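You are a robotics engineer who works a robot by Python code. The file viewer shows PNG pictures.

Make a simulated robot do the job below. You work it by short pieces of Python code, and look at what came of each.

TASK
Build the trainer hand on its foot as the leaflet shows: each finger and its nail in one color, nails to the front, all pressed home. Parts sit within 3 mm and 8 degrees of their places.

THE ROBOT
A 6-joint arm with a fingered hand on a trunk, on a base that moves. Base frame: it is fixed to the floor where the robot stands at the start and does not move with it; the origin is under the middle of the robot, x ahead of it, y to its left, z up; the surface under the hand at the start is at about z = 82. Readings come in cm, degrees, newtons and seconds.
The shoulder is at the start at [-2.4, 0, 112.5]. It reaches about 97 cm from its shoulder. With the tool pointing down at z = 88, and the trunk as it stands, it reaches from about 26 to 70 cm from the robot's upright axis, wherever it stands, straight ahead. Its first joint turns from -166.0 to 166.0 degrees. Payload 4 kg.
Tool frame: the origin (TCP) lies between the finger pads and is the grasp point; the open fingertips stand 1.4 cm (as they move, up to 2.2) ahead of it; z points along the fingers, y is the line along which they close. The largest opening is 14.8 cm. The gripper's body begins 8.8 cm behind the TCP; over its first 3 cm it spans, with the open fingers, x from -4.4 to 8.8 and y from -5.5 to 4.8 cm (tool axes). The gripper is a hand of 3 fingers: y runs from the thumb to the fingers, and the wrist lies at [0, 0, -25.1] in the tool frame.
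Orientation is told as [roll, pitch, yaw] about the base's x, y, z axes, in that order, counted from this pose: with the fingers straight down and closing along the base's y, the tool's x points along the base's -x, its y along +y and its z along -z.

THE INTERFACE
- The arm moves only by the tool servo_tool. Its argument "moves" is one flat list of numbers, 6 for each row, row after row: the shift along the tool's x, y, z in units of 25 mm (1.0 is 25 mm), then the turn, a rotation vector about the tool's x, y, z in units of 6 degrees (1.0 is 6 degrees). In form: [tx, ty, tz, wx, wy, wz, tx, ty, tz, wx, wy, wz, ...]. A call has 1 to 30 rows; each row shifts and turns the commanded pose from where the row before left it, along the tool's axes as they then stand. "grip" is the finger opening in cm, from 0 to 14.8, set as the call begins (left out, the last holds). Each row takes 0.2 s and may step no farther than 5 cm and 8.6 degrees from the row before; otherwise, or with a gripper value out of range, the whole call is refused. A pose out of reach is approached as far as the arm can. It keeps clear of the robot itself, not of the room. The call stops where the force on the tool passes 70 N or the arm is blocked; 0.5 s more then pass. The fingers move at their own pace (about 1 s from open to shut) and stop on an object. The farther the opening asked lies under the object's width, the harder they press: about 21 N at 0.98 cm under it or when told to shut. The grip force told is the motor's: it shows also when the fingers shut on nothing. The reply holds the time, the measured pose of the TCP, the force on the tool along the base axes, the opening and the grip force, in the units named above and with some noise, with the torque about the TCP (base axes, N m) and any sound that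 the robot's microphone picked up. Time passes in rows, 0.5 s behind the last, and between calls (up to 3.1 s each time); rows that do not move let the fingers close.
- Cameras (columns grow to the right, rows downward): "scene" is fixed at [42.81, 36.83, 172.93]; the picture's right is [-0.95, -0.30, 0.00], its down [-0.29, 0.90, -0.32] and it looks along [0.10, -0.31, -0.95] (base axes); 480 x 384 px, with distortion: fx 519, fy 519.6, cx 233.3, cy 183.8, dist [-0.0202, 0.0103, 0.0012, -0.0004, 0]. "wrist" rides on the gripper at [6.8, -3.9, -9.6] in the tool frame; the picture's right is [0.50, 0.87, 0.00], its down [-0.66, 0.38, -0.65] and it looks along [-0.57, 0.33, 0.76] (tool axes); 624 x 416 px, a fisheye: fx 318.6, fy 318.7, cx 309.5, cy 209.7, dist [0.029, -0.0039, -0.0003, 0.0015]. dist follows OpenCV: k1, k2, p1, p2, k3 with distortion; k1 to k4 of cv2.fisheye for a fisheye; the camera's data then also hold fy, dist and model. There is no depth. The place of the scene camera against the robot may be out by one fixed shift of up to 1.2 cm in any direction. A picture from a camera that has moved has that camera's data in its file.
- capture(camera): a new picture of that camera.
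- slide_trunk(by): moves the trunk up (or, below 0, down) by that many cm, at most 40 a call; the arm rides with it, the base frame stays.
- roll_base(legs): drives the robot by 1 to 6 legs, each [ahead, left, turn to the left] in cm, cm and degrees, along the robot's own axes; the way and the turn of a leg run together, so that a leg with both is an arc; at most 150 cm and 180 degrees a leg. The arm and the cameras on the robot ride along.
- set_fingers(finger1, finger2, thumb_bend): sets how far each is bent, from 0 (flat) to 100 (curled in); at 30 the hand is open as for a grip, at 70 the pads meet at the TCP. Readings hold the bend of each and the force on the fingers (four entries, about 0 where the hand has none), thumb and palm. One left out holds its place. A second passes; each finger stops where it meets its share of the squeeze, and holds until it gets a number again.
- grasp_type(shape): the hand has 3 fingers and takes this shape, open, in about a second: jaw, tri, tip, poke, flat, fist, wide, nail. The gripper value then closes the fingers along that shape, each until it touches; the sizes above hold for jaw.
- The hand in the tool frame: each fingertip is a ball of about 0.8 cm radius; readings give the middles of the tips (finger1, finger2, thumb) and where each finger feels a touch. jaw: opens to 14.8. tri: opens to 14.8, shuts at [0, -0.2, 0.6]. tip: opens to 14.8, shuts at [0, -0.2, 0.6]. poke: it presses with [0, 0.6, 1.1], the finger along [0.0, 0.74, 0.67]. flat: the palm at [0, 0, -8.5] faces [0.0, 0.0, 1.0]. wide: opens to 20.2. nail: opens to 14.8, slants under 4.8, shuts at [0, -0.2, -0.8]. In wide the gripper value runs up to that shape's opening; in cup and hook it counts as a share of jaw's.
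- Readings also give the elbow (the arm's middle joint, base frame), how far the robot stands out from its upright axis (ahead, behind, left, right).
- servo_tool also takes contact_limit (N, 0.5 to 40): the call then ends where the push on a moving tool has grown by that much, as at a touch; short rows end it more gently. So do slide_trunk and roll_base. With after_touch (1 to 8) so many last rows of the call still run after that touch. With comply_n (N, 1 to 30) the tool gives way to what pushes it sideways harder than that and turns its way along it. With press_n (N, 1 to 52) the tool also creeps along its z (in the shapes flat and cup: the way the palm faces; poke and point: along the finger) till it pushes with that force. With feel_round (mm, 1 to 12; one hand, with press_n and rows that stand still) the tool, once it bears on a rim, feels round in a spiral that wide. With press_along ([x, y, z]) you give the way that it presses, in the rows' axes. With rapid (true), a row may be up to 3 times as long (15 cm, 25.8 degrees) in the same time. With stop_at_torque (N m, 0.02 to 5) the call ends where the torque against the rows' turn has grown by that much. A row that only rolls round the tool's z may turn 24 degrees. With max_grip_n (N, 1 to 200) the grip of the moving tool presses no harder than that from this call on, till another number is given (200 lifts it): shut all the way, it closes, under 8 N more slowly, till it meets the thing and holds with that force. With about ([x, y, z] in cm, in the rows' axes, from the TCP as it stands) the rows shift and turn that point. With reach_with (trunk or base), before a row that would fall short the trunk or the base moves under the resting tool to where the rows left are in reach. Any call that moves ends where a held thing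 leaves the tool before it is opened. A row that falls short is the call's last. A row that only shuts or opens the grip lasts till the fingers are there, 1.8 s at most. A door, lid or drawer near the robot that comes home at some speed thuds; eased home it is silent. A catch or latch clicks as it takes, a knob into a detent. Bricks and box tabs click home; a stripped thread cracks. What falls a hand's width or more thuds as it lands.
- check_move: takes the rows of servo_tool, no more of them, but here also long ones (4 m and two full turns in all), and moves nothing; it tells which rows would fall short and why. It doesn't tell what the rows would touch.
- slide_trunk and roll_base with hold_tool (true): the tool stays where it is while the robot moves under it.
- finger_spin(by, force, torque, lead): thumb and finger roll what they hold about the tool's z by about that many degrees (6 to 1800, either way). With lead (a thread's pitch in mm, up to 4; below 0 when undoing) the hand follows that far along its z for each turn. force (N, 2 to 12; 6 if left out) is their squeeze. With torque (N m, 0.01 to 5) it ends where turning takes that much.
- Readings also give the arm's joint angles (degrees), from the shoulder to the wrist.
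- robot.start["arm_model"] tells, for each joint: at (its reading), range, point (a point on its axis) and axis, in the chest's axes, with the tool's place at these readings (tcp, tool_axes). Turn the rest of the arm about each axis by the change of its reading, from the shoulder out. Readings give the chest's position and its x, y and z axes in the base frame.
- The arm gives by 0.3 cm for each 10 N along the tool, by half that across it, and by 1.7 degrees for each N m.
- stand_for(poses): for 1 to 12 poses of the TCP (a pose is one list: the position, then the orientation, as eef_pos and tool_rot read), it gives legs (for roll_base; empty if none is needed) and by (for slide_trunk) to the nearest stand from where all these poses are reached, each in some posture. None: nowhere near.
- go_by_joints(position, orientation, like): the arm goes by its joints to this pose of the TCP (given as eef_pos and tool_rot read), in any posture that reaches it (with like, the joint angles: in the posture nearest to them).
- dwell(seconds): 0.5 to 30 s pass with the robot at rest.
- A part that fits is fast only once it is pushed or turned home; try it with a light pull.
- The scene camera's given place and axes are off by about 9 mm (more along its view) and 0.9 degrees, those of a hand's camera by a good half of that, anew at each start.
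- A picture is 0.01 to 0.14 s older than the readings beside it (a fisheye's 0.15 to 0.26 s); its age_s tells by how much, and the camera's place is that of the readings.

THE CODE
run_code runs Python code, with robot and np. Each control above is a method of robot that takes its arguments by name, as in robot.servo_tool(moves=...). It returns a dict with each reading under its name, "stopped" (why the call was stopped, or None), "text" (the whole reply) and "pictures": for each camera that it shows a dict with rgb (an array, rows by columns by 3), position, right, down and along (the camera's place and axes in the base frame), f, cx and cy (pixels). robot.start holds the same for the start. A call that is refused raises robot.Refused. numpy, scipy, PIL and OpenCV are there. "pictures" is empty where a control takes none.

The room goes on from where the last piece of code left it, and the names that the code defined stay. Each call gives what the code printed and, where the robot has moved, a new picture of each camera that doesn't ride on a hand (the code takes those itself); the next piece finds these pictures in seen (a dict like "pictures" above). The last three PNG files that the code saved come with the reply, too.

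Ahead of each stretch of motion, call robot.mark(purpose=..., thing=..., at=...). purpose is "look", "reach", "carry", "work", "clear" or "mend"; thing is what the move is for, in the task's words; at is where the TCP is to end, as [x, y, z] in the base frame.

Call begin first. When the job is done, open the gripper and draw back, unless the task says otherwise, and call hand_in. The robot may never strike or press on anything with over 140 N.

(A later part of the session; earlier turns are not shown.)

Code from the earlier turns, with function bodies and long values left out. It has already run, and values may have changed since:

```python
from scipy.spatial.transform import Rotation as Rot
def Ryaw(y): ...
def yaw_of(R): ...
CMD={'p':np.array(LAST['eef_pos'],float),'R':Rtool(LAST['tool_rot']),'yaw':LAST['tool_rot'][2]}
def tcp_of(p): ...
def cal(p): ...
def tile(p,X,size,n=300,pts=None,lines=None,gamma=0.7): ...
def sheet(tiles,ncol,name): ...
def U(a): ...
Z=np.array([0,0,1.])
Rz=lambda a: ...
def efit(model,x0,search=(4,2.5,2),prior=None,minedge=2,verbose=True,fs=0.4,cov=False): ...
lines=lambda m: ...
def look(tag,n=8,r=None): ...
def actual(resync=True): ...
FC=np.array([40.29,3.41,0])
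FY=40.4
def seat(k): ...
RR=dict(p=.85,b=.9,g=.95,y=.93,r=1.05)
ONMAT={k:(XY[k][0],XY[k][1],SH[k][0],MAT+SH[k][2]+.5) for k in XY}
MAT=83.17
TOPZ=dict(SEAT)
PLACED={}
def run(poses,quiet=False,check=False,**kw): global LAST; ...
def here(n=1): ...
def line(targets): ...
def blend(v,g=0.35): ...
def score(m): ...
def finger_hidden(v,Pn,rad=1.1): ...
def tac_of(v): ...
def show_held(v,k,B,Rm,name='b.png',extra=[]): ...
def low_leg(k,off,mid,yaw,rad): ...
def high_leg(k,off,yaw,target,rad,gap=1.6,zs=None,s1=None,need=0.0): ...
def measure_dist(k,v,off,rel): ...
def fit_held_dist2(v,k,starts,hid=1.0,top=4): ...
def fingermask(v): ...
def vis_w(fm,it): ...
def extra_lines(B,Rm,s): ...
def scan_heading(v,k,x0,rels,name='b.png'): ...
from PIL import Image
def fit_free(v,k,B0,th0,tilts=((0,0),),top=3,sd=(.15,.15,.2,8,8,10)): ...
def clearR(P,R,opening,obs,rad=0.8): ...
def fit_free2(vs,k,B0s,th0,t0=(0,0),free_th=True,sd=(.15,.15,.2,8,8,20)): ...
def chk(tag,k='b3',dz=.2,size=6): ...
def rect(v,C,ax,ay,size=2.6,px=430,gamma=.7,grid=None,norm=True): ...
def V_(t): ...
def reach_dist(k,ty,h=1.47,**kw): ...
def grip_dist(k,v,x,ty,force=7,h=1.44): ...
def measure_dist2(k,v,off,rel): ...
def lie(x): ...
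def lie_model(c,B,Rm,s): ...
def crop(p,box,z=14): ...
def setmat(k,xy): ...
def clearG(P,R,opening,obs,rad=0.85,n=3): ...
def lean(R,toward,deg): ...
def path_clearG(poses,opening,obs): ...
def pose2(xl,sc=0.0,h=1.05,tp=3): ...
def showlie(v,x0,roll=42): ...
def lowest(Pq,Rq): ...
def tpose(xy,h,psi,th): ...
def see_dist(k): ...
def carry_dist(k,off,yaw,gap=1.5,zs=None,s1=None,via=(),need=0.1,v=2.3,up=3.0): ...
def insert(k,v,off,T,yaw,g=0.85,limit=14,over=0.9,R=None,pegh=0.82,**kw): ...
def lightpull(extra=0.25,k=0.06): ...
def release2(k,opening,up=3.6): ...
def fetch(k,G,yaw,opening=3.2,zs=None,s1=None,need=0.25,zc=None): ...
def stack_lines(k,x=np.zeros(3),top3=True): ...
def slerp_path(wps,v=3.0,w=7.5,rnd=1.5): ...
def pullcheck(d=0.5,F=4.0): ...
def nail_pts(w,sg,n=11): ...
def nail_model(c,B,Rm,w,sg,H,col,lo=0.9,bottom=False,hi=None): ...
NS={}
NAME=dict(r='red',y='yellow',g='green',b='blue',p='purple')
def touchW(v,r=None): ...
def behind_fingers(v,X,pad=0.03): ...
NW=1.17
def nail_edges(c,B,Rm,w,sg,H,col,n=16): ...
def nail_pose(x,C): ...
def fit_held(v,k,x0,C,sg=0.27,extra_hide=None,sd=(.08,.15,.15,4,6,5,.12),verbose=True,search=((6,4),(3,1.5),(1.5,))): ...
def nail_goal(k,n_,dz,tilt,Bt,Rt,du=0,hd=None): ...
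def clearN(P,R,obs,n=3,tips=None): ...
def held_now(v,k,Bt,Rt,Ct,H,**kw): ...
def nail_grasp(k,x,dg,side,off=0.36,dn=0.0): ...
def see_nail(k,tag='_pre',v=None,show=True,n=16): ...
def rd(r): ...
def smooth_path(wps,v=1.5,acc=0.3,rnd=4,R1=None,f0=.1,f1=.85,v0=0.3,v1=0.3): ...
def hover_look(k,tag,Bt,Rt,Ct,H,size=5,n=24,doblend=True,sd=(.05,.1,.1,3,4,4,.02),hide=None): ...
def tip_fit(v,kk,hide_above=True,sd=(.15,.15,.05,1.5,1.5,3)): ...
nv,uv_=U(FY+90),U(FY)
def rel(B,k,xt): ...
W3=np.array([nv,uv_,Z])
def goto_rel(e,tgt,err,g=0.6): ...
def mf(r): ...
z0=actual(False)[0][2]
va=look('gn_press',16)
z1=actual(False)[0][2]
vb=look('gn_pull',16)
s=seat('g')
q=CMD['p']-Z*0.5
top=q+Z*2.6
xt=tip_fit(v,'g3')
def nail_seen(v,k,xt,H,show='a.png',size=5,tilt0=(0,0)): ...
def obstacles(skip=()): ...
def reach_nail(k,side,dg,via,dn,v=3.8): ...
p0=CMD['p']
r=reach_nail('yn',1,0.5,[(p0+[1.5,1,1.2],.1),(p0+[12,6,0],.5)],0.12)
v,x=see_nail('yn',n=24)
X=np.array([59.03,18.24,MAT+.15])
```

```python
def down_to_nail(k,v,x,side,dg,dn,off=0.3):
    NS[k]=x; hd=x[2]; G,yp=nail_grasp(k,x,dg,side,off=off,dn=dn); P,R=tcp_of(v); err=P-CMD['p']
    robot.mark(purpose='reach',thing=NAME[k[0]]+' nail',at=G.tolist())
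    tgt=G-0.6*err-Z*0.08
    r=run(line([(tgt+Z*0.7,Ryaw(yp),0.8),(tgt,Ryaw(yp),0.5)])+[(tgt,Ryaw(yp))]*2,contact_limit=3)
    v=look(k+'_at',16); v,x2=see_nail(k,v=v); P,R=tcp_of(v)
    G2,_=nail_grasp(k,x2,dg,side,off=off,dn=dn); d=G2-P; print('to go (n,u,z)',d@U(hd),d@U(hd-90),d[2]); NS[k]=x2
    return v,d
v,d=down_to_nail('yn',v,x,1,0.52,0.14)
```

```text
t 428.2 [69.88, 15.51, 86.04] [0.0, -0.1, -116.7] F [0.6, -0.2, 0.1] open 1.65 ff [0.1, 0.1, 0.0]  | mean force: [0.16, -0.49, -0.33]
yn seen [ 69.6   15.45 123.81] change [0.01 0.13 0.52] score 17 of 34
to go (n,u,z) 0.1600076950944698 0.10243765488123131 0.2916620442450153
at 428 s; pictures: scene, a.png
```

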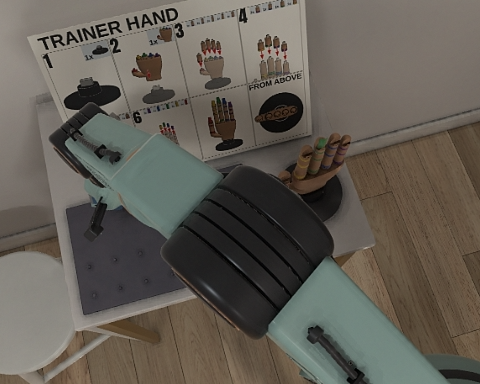

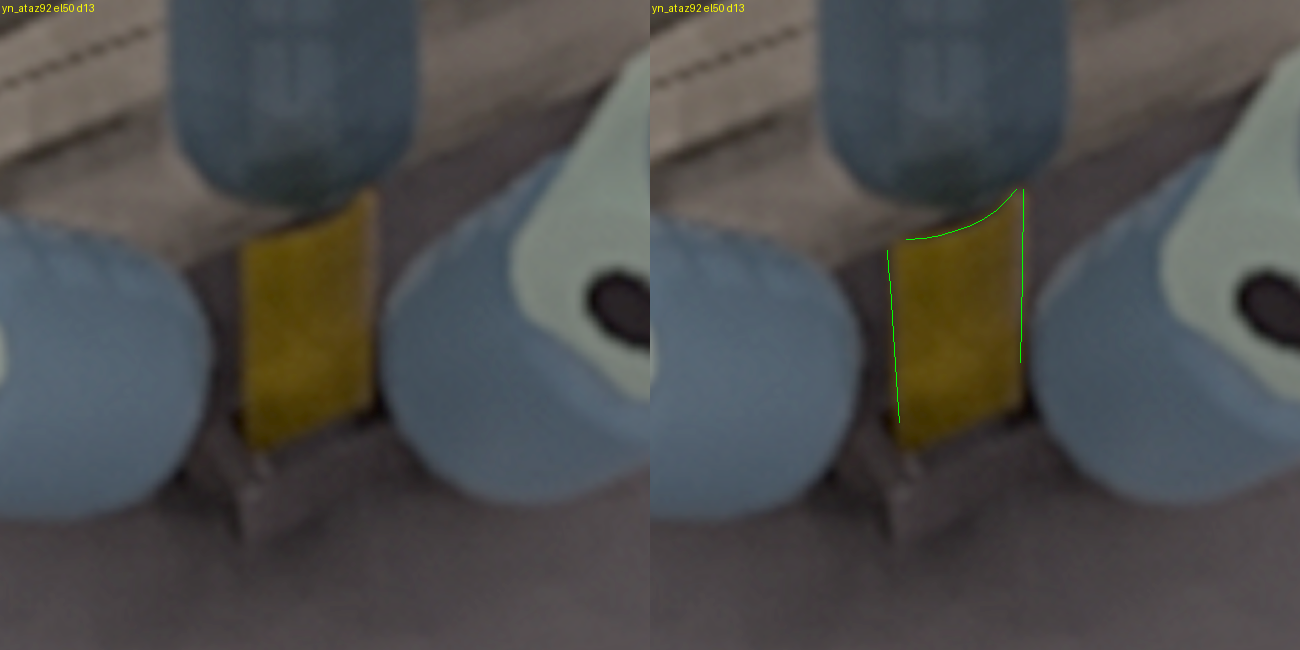

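```python
tgt=CMD['p']+d*np.array([.85,.85,.95])
r=run([(tgt,CMD['R'])]*2)
v=look('yn_at2',16); v,x2=see_nail('yn',v=v); P,R=tcp_of(v); hd=x2[2]
G2,_=nail_grasp('yn',x2,0.52,1,off=.3,dn=.14); d=G2-P; print('to go (n,u,z)',d@U(hd),d@U(hd-90),d[2])
if np.abs(d).max()<0.14:
    LAST=r=robot.set_fingers(finger1=68.7,finger2=71.3,thumb_bend=70.3); rd(r)
    r=run(here(2),quiet=True); rd(r)
    v=look('yn_grip',16); B=np.r_[x2[:2],MAT]; c=cal(v); Rm=Rz(x2[2])@Rot.from_euler('xy',x2[3:5],degrees=True).as_matrix()
    sheet([tile(v,B+Z*2,5,650),tile(v,B+Z*2,5,650,lines=lines(nail_model(c,B,Rm,*x2[5:8],'y')))],2,'b.png')
```

```text
t 428.7 [69.95, 15.84, 86.27] [0.2, -0.1, -116.6] F [0.7, -0.4, -0.3] open 1.65 ff [0.0, 0.1, 0.0]  | 
yn seen [ 69.74  15.41 123.7 ] change [ 0.13 -0.05 -0.11] score 16 of 36
to go (n,u,z) -0.13248843239092542 -0.04722648714433231 0.018762107609092027
t 430.0 bend [68.0, 69.0, 68.0] ff [0.0, 0.4, 0.5] tips [[1.03, 0.63, 0.62], [-0.83, 0.5, 0.63], [0.0, -1.03, 0.55]] touch [-, [-0.47, -0.1, 0.59], [-0.32, -0.41, 0.63]] [-0.06, 0.19, 0.17] None
t 430.6 bend [68.0, 70.0, 70.0] ff [0.1, 2.7, 2.9] tips [[1.03, 0.63, 0.62], [-0.73, 0.49, 0.6], [0.04, -0.86, 0.77]] touch [-, [-0.4, 0.03, 0.58], [-0.27, -0.26, 0.69]] [0.36, 0.16, 0.25] None
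at 431 s; pictures: scene, a.png, b.png
```

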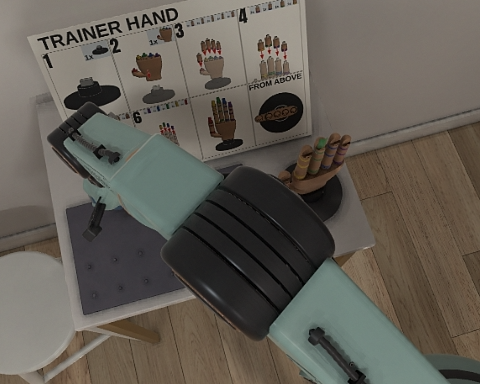

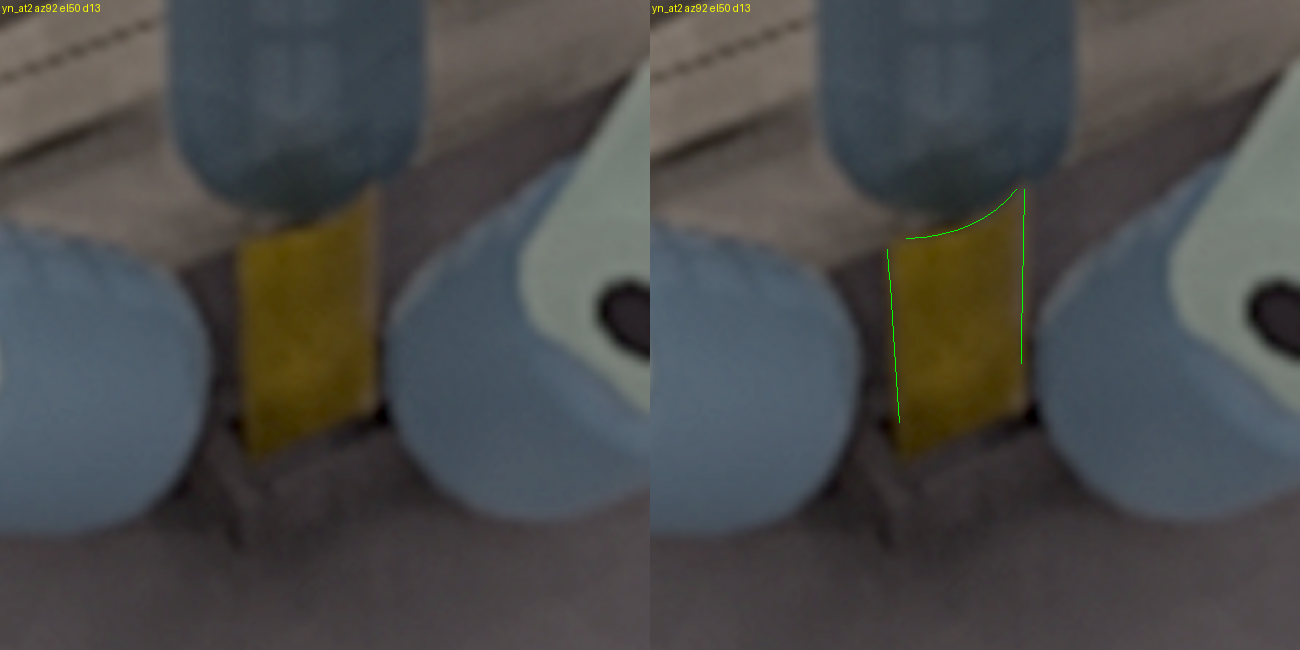

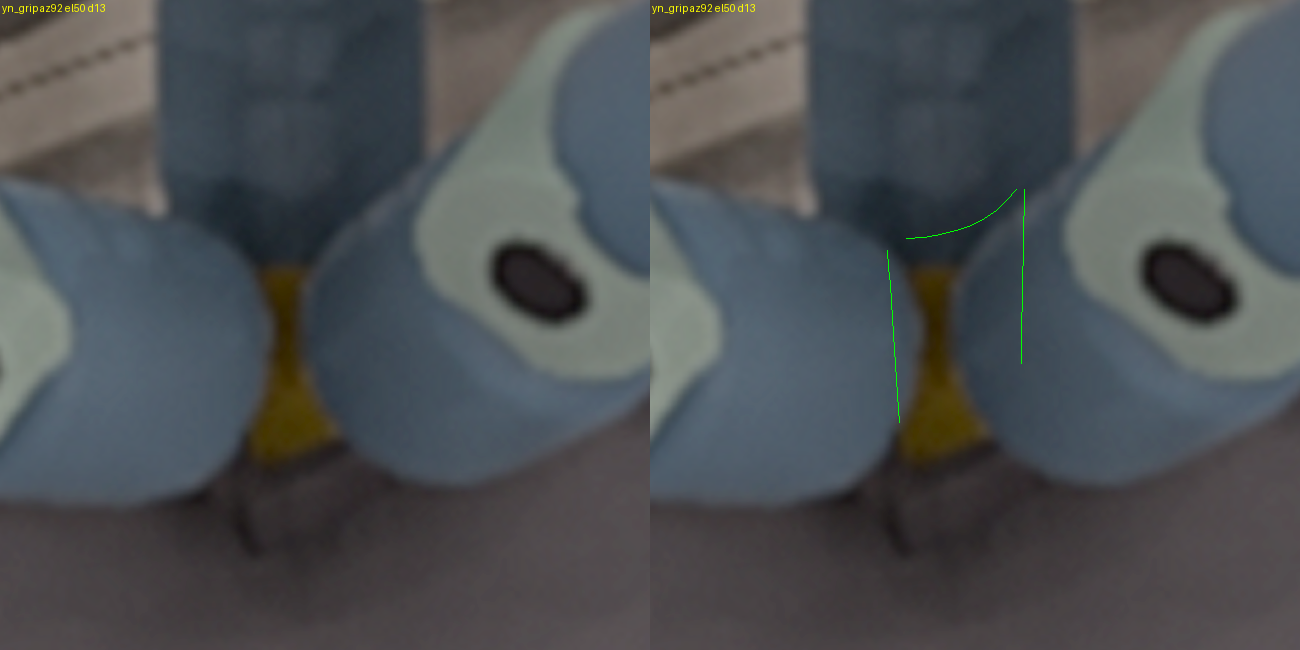

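```python
def lift_nail(k,side,y0=.14,dg=.55):
    robot.mark(purpose='carry',thing=NAME[k[0]]+' nail',at=(seat(k[0])+Z*1.4).tolist())
    p=CMD['p']+Z*1.7
    r=run(line([(CMD['p']+Z*.6,CMD['R'],0.2),(p,CMD['R'],0.4)])+[(p,CMD['R'])]*2,quiet=True); rd(r)
    v=look(k+'_lift',24); TW=touchW(v); C=TW.mean(0) if len(TW)==2 else (TW[1:] if side>0 else TW[:2]).mean(0); print(C)
    xh,B,Rm,Ls=fit_held(v,k,[0,y0*side,dg,NS[k][2],0,0,NS[k][7]],C,sd=(.06,.15,.12,3,6,6,.05))
    sheet([tile(v,C-Z*1.2,4.2,700,gamma=.55),tile(v,C-Z*1.2,4.2,700,lines=Ls,gamma=.55)],2,'a.png'); return v,C,xh
v,C,xh=lift_nail('yn',1)
```

```text
t 432.3 bend [68.0, 70.0, 70.0] ff [0.0, 3.0, 3.0] tips [[1.03, 0.63, 0.62], [-0.73, 0.49, 0.6], [0.0, -0.8, 0.73]] touch [-, [-0.39, 0.0, 0.69], [-0.35, -0.38, 0.67]] [-0.3, 0.23, 0.25] None
[69.57 15.54 87.37]
yn held [  0.02   0.15   0.58 123.26  -0.45   6.79   3.09] B [69.88 15.37 84.88] score 11/22
at 432 s; pictures: scene, a.png
```

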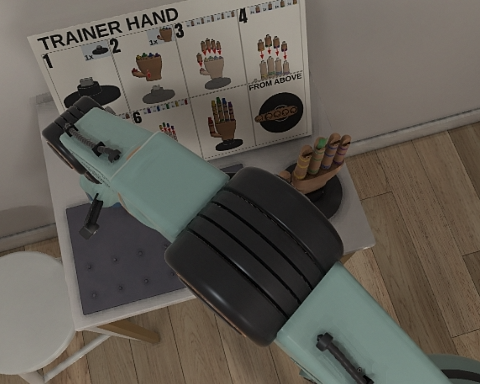

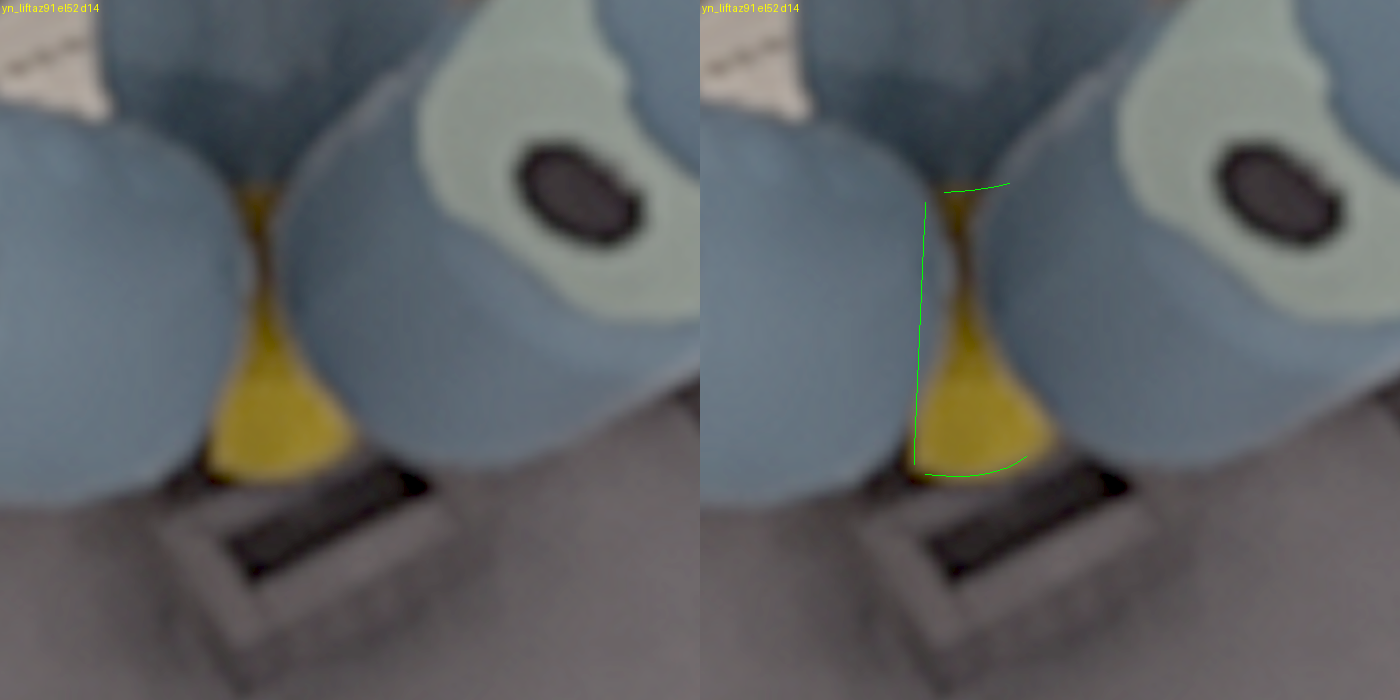

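```python
def carry_nail(k,v,C,xh,via,tilt=3.0,vv=1.6,go=True):
    P,R=tcp_of(v); B,Rm=nail_pose(xh,C); Bt=(B-P)@R; Rt=R.T@Rm; Ct=(C-P)@R
    for j in 'ab': ONMAT.pop(k+j,None)
    obs=obstacles(); Ph,Rh=nail_goal(k[0],0.42,-1.7,tilt,Bt,Rt); print('home',Ph,yaw_of(Rh),clearN(Ph,Rh,obs,5))
    Pv,Rv=nail_goal(k[0],0.65,0.45,tilt,Bt,Rt)
    poses=smooth_path(via(CMD['p'],Pv)+[Pv],v=vv,acc=.25,rnd=5,R1=Rv)
    cl=min((clearN(q,Q,obs,1)[0] for q,Q in poses),key=lambda t:t[1])
    def nc(q,Q):
        b=q+Q@Bt; return min(np.hypot(max(np.hypot(b[0]-x,b[1]-y)-r-.6,0),max(b[2]-z,0)) for kk,(x,y,r,z) in obs.items() if kk[0] in 'FTN')
    print(len(poses),cl,'nail clearance',np.round([nc(q,Q) for q,Q in poses[-9:]],2))
    if cl[1]<0.15: raise RuntimeError('close')
    robot.mark(purpose='carry',thing=NAME[k[0]]+' nail',at=Ph.tolist())
    if go: r=run(poses+[poses[-1]]*2,check=True,quiet=True); rd(r)
    return Bt,Rt,Ct
xh[3]=120.5; xh[4]=-1.2; xh[5]=6.5
Bt,Rt,Ct=carry_nail('yn',v,C,xh,lambda p0,Pv:[np.r_[p0[:2]+[-5,1],98],Pv+[7,4,1.5],Pv+Z*1.3])
if not LAST['stopped']:
    v,B,Rm=hover_look('yn','yn_hover',Bt,Rt,Ct,3.09); xt=tip_fit(v,'y3'); print(xt,rel(B,'y',xt))
```

```text
home [ 42.65   6.16 107.28] [  -3.44    0.82 -106.87] [('Ty', 0.04), ('Fg', 0.47), ('Fy', 0.64), ('Tg', 0.69), ('Ng2', 0.79)]
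30 ('Ng2', 0.8) nail clearance [6.89 5.63 4.37 3.04 2.07 1.64 1.24 0.86 0.45]
t 439.1 bend [68.0, 70.0, 70.0] ff [0.1, 2.9, 3.0] tips [[1.03, 0.63, 0.62], [-0.73, 0.49, 0.6], [0.0, -0.8, 0.73]] touch [-, [-0.48, -0.02, 0.71], [-0.26, -0.23, 0.59]] [0.14, -0.33, 0.3] None
pose err [-0.01  0.17 -0.09] [ 0.23 -0.25  0.23]
yn held [ -0.02   0.06   0.53 130.32  -1.27   3.97   3.09] B [ 42.35   6.18 106.12] score 12/23
in tool [-0.39  0.17  3.21] was [-0.36  0.16  3.17]
[ 0.07 -0.2   0.   -0.64] [0.98 0.15 0.31]
at 439 s; pictures: scene, a.png
```

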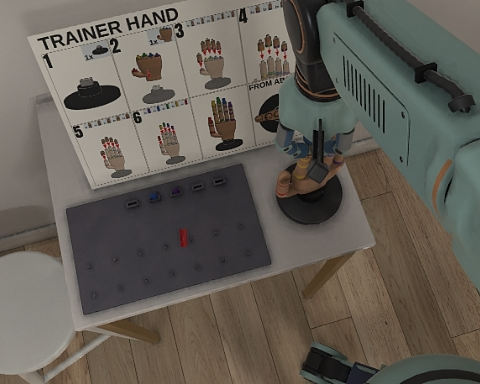

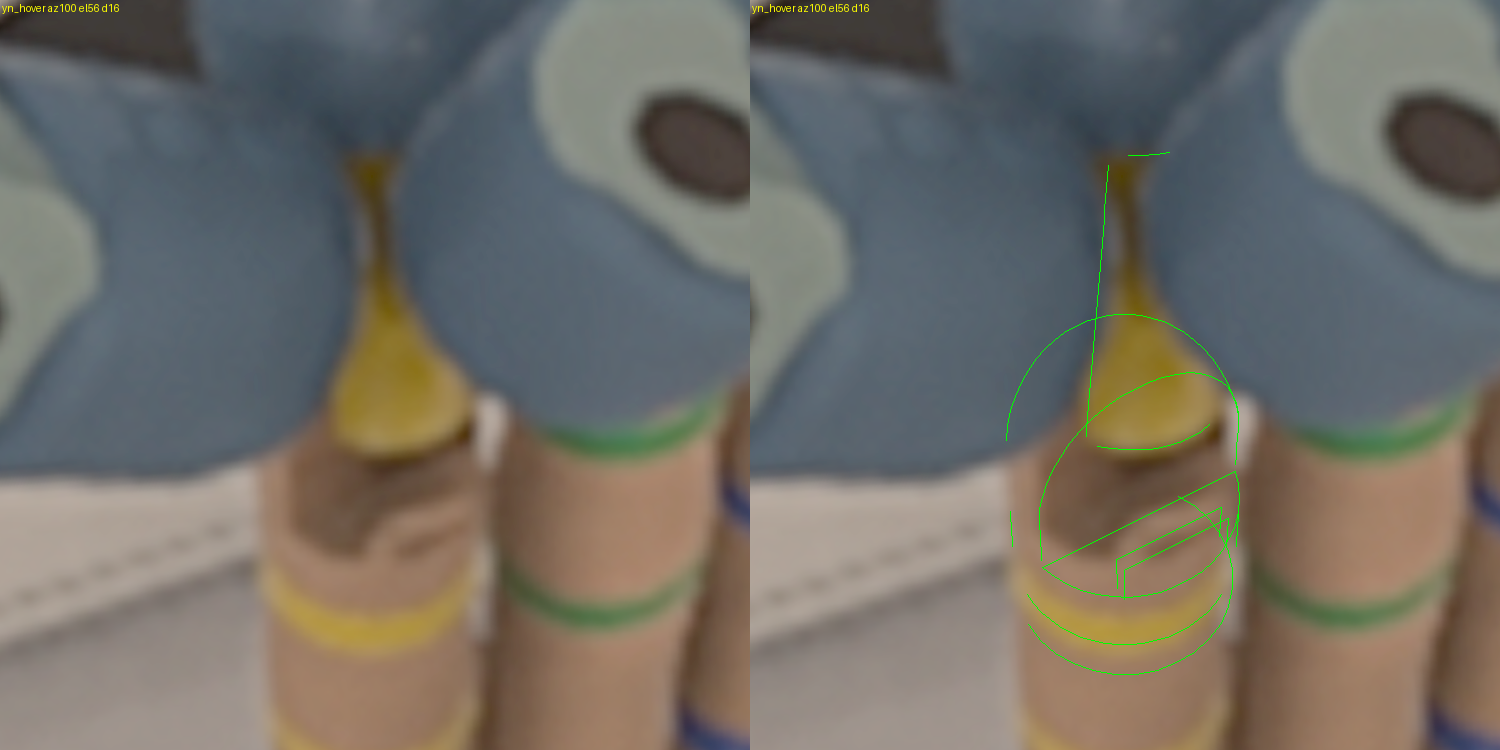

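```python
def approach(k,v,B,Rm,xt,H,du=-.05,n2=.47):
    global Bt,Rt
    e=rel(B,k[0],xt); P,R=tcp_of(v); err=P-CMD['p']; Bt=(B-P)@R; Rt=R.T@Rm
    q1=goto_rel(e,[.62,du,-.25],err); q2=goto_rel(e,[n2,du,-.85],err)
    r=run(line([(q1,CMD['R'],0.35),(q2,CMD['R'],0.25)])+[(q2,CMD['R'])]*2,contact_limit=2,quiet=True); rd(r)
    v,B,Rm=hover_look(k,k+'_in',Bt,Rt,Ct,H,size=4.2); xt=tip_fit(v,k[0]+'3'); print(xt,rel(B,k[0],xt)); return v,B,Rm,xt
v,B,Rm,xt=approach('yn',v,B,Rm,xt,3.09)
```

```text
t 440.7 bend [68.0, 70.0, 70.0] ff [0.1, 2.8, 2.9] tips [[1.03, 0.63, 0.62], [-0.73, 0.49, 0.6], [0.0, -0.8, 0.73]] touch [-, [-0.36, 0.0, 0.7], [-0.27, -0.28, 0.7]] [-0.08, -0.55, -0.32] None
pose err [0.17 0.11 0.  ] [ 0.15 -0.11  0.09]
yn held [ -0.03   0.05   0.52 129.5   -1.61   4.25   3.09] B [ 42.71   5.71 104.98] score 12/23
in tool [-0.39  0.18  3.22] was [-0.39  0.17  3.21]
[ 0.11 -0.21  0.   -1.14] [ 0.41  0.09 -0.82]
at 441 s; pictures: scene, a.png
```

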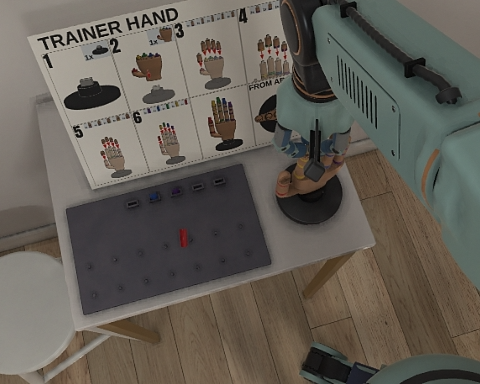

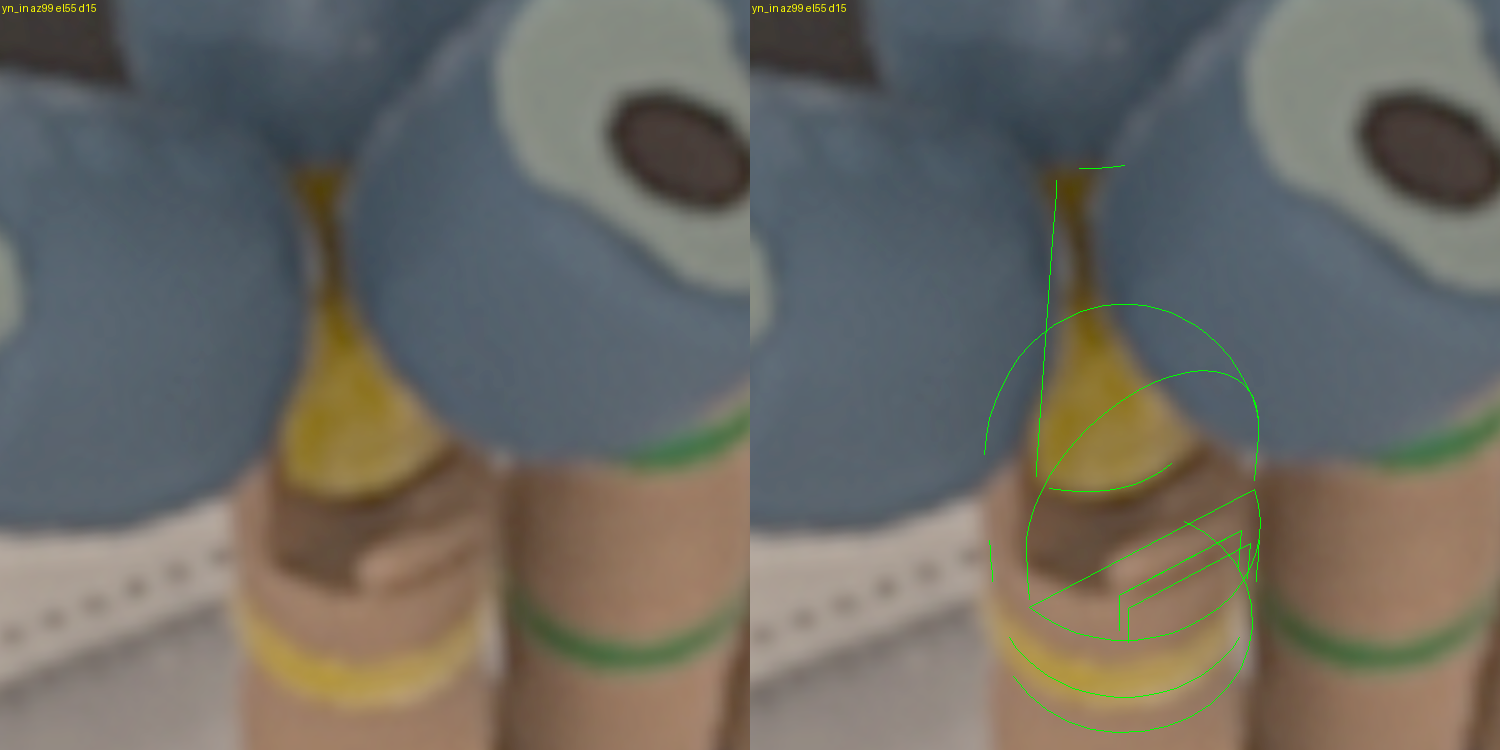

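```python
def push_in(k,v,B,Rm,xt,H,du=-.05,n2=.34,g=0.9):
    global Bt,Rt
    e=rel(B,k[0],xt); P,R=tcp_of(v); err=P-CMD['p']; Bt=(B-P)@R; Rt=R.T@Rm
    q1=goto_rel(e,[n2,du,-1.1],err,g); q2=goto_rel(e,[n2,du,-1.95],err,g)
    robot.mark(purpose='work',thing=NAME[k[0]]+' nail',at=q2.tolist())
    r=run(line([(q1,CMD['R'],0.17),(q2,CMD['R'],0.14)])+[(q2,CMD['R'])]*2,contact_limit=2.8)
    v,B,Rm=hover_look(k,k+'_in2',Bt,Rt,Ct,H,size=4.2,doblend=False); xt=tip_fit(v,k[0]+'3'); P,R=tcp_of(v); print(xt,rel(B,k[0],xt),'rigid',rel(P+R@Bt,k[0],xt)); return v,B,Rm,xt
v,B,Rm,xt=push_in('yn',v,B,Rm,xt,3.09)
```

```text
t 443.2 [42.66, 6.1, 107.15] [-3.6, 0.6, -107.0] F [0.0, 1.4, 1.1] open 0.25 ff [0.0, 3.4, 3.5] STOP stopped in row 10: the force on the tool changed by as much  | touch: [-, [-0.4, 0.02, 0.61], [-0.16, -0.27, 0.7]] | heard: snap
yn held [ -0.01   0.08   0.55 129.69  -5.04   4.39   3.09] B [ 42.67   5.76 104.03] score 11/23
in tool [-0.25  0.29  3.17] was [-0.39  0.18  3.22]
[-0.01  0.03 -0.01  1.26] [ 0.22  0.02 -1.76] rigid [ 0.24 -0.16 -1.81]
at 443 s; pictures: scene, a.png
```

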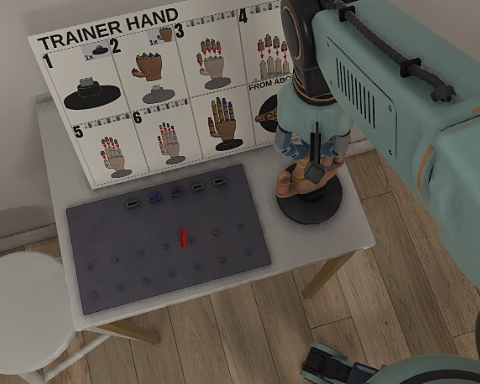

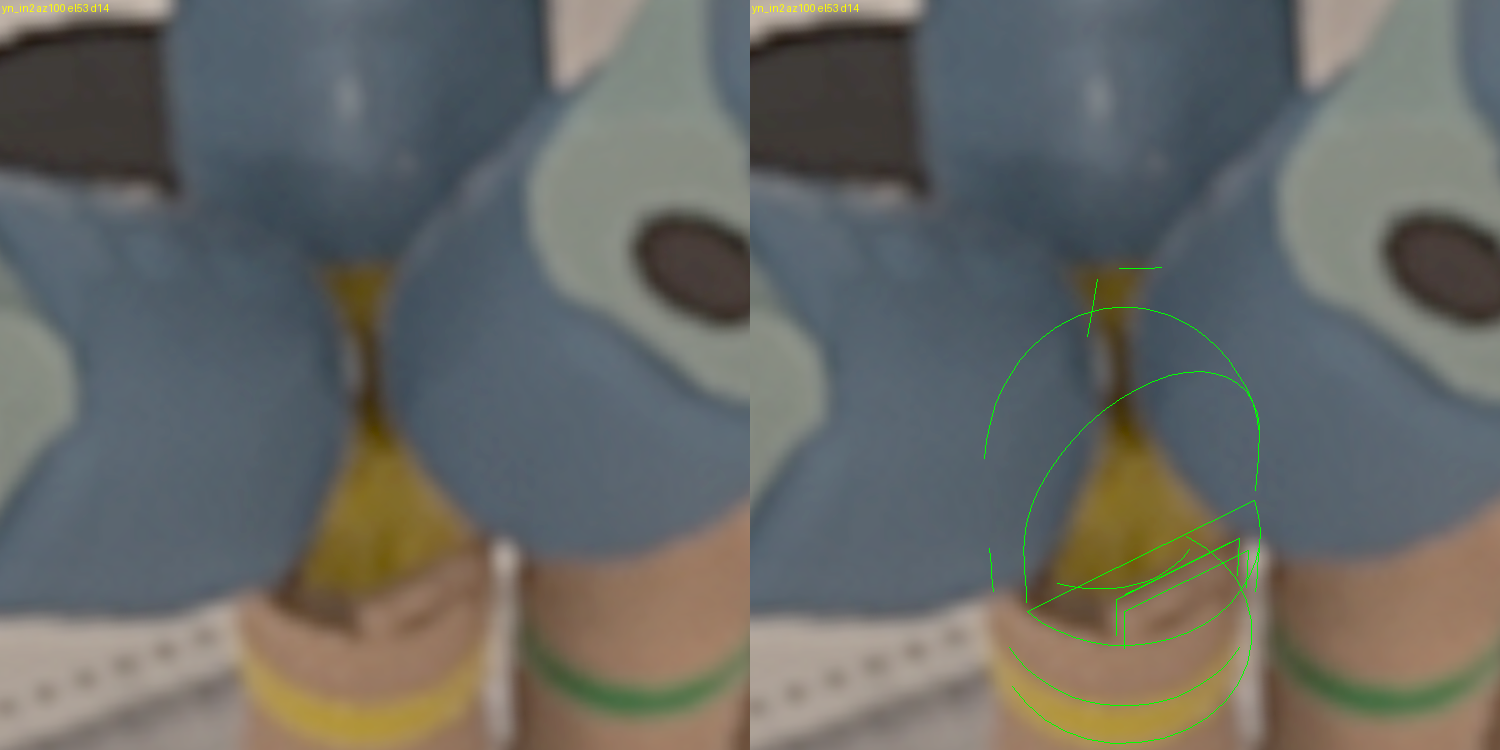

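```python
def press_pull(k,v,shift=np.zeros(3),dp=0.35):
    q=CMD['p']-Z*dp+shift
    r=run(line([(q,CMD['R'],0.12)])+[(q,CMD['R'])]*2,contact_limit=5); z0=actual(False)[0][2]
    va=look(k+'_press',16)
    q=CMD['p']+Z*(0.05*max(mf(r)[2],0)+0.22)
    r=run(line([(q,CMD['R'],0.14)])+[(q,CMD['R'])]*3); z1=actual(False)[0][2]; print(z0,z1)
    vb=look(k+'_pull',16); s=seat(k[0])
    sheet([tile(w,s-Z*.4,3.6,600,gamma=.55) for w in (v,va,vb)],3,'a.png')
press_pull('yn',v,-nv*0.15)
```

```text
t 444.9 [42.82, 5.74, 106.74] [-3.7, 0.6, -107.0] F [-0.3, 0.4, 2.8] open 0.4 ff [0.4, 2.3, 2.4]  | mean force: [-0.05, 0.03, 2.62] | touch: [-, [-0.29, -0.17, 0.6], [-0.06, -0.42, 0.63]]
t 446.2 [42.73, 5.68, 107.16] [-3.7, 0.6, -107.0] F [-0.3, 0.4, -2.2] open 0.33 ff [0.5, 2.3, 2.8]  | mean force: [-0.5, -0.12, -2.06] | touch: [[0.28, 0.38, 0.61], [-0.3, 0.02, 0.59], [-0.11, -0.37, 0.59]]
106.9229624351219 107.15661578495045
at 446 s; pictures: scene, a.png
```

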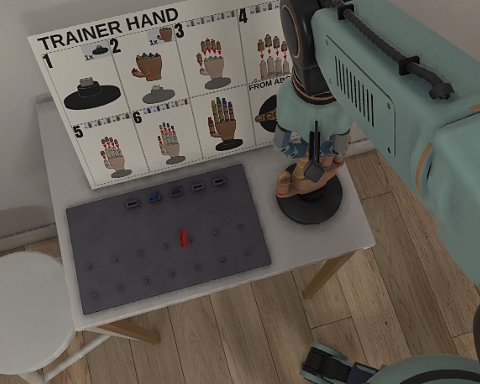

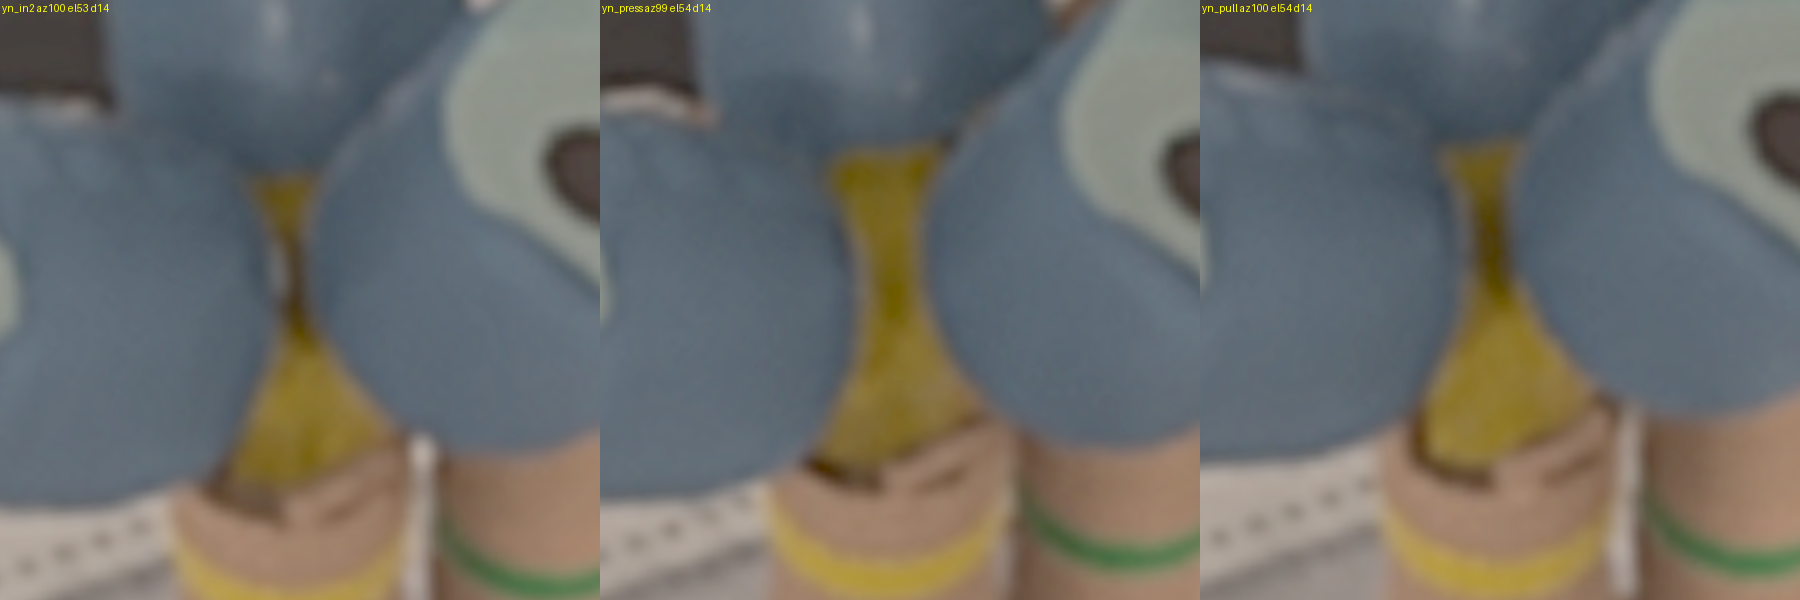

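```python
def finish_nail(k,H,dp=0.52,opening=1.7,up=2.6,shift=np.zeros(3)):
    q=CMD['p']-Z*dp+shift
    r=run(line([(q,CMD['R'],0.17)])+[(q,CMD['R'])]*2,contact_limit=7); q=CMD['p'].copy()
    top=q+Z*up; robot.mark(purpose='clear',thing=NAME[k[0]]+' nail',at=top.tolist())
    r=run([(q+Z*.05,CMD['R'])]*3+line([(q+Z*0.8,CMD['R'],0.5),(top,CMD['R'],1.0)])+[(top,CMD['R'])]*2,grip=opening)
    v=look(k+'_done',24); blend(v); xt=tip_fit(v,k[0]+'3'); print(xt); PLACED[k]=TOPZ[k[0]]-1.7
    return v,nail_seen(v,k,xt,H)
v,xn=finish_nail('yn',3.09)
```

```text
t 447.6 [42.91, 5.57, 106.91] [-3.5, 0.5, -107.0] F [-0.1, -0.1, 4.2] open 0.33 ff [1.3, 4.6, 2.8]  | mean force: [0.02, -0.38, 3.95] | touch: [[0.4, 0.35, 0.67], [-0.3, 0.33, 0.93], [-0.08, -0.34, 0.58]]
t 449.6 [42.82, 5.75, 109.48] [-3.5, 0.6, -107.1] F [0.0, 0.5, 1.0] open 1.72 ff [0.0, 0.0, 0.0]  | mean force: [-0.23, 0.03, 0.34]
pose err [0.05 0.06 0.16] [ 0.01 -0.1   0.13]
[ 0.11 -0.18  0.    0.48]
yn off place (n,u,z,turn,side tilt,front tilt) [-0.    0.05 -0.   -0.56 -0.84  0.32] score 41/65
at 450 s; pictures: scene, a.png
```

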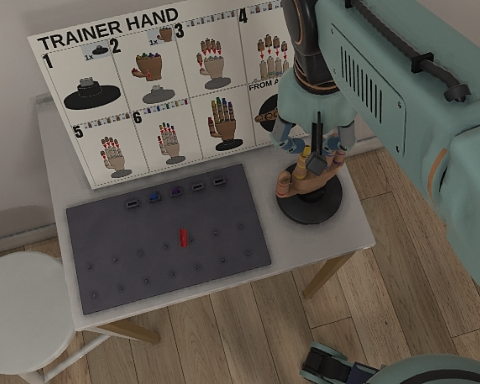

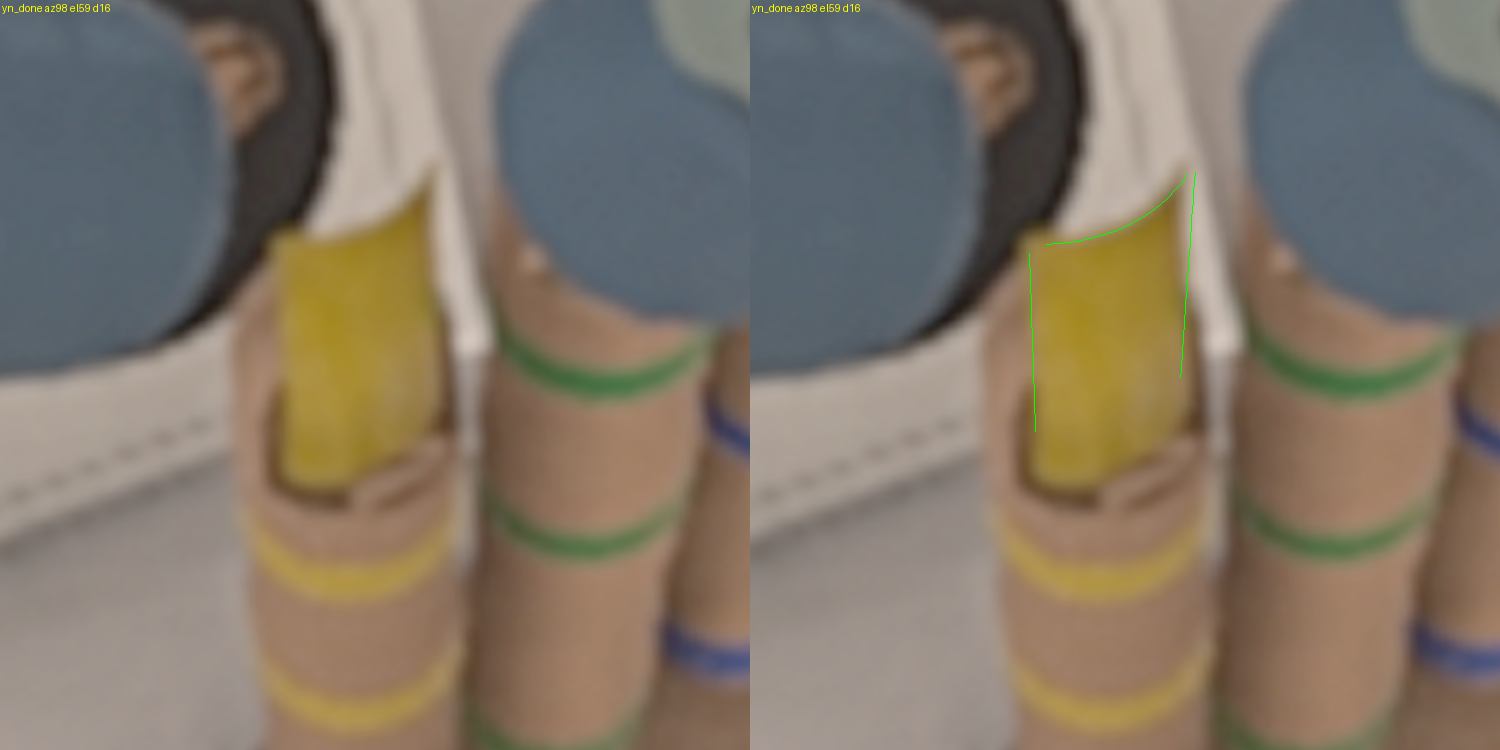

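```python
p0=CMD['p']
r=reach_nail('bn',-1,0.5,[(p0+[1.5,1,1.5],.05),(p0+[11,5,0.5],.5)],0.08)
v,x=see_nail('bn',n=24); Image.fromarray(v['rgb']).resize((1248,832),Image.BICUBIC).save('b.png')
rect(v,X,np.array([1.,0,0]),np.array([0,1.,0]),5,800,norm=False,gamma=.6).save('c.png')
```

```text
14 ('bna', 0.93) [('pna', 0.34), ('pnb', 0.84), ('bnh', 1.07)]
t 452.9 [65.99, 13.12, 88.14] [-0.3, -0.1, -58.6] F [-0.7, -0.1, 0.9] open 1.72 ff [0.0, 0.0, 0.1]  | mean force: [0.09, 0.4, 0.2]
pose err [ 0.04  0.09 -0.06] [ 0.28 -0.1   0.24]
bn seen [ 66.32  13.24 122.68] change [0.04 0.04 1.04] score 15 of 38
at 453 s; pictures: scene, a.png, b.png, c.png
```

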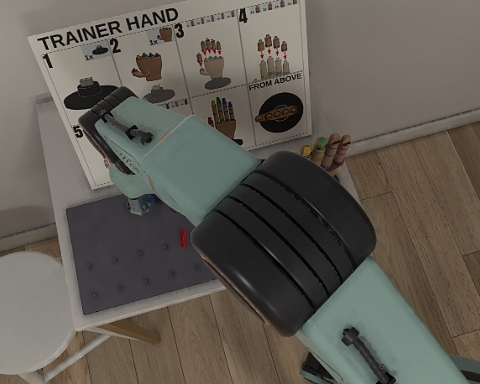

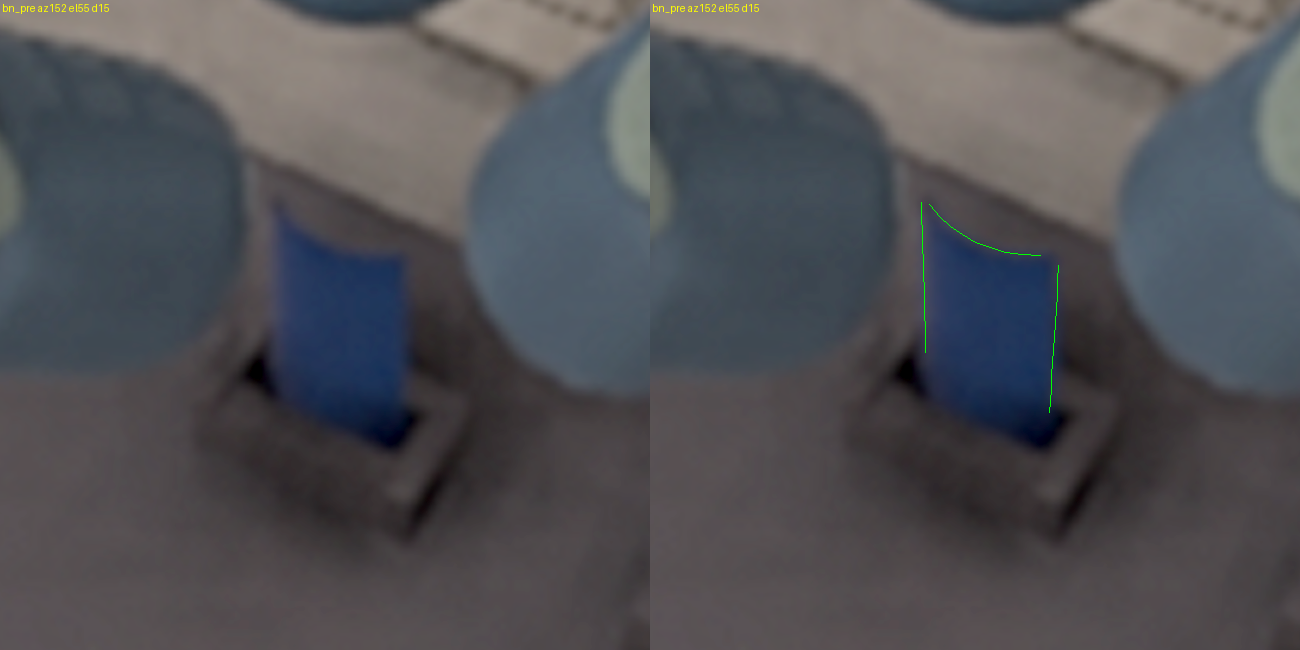

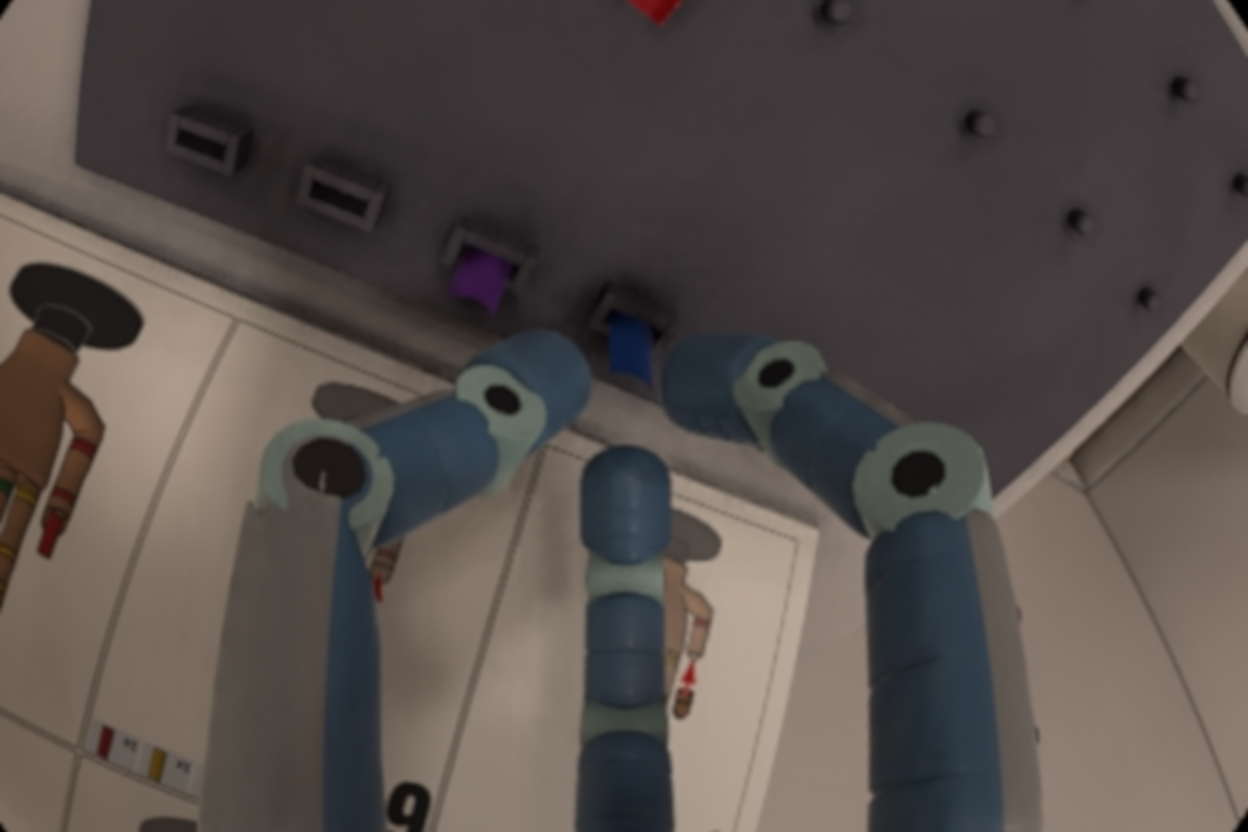

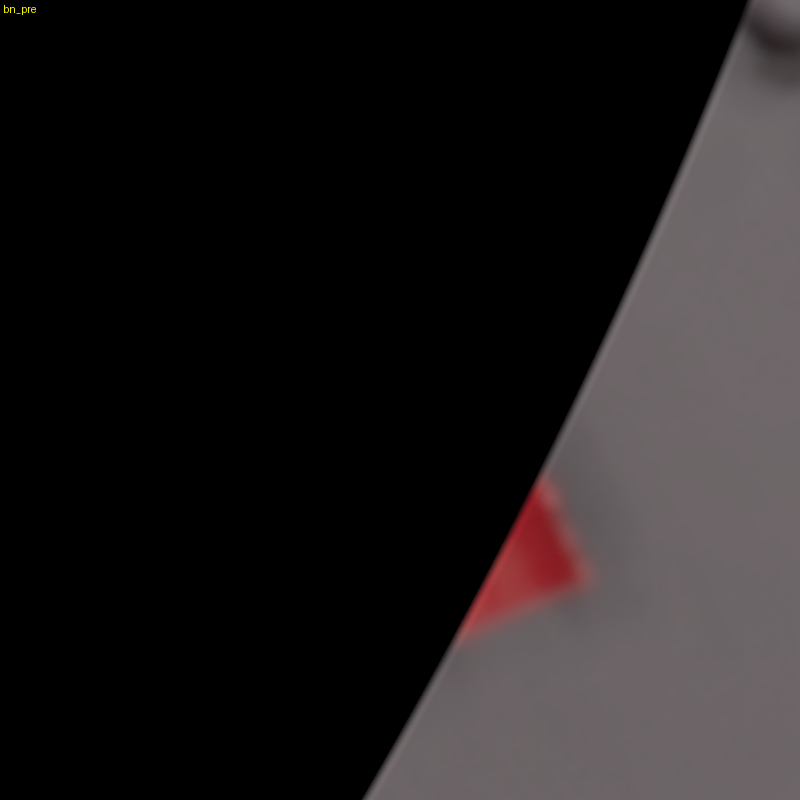

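```python
v,d=down_to_nail('bn',v,x,-1,0.46,0.08)
```

```text
t 454.3 [66.09, 13.05, 86.13] [-0.3, 0.0, -57.3] F [0.4, 0.1, 0.4] open 1.72 ff [0.0, 0.1, 0.0]  | mean force: [0.05, 0.11, -0.05]
bn seen [ 66.24  13.19 122.89] change [-0.08 -0.05  0.22] score 11 of 36
to go (n,u,z) 0.07410874264681792 -0.05819824188516307 0.1704203440755947
at 454 s; pictures: scene, a.png
```

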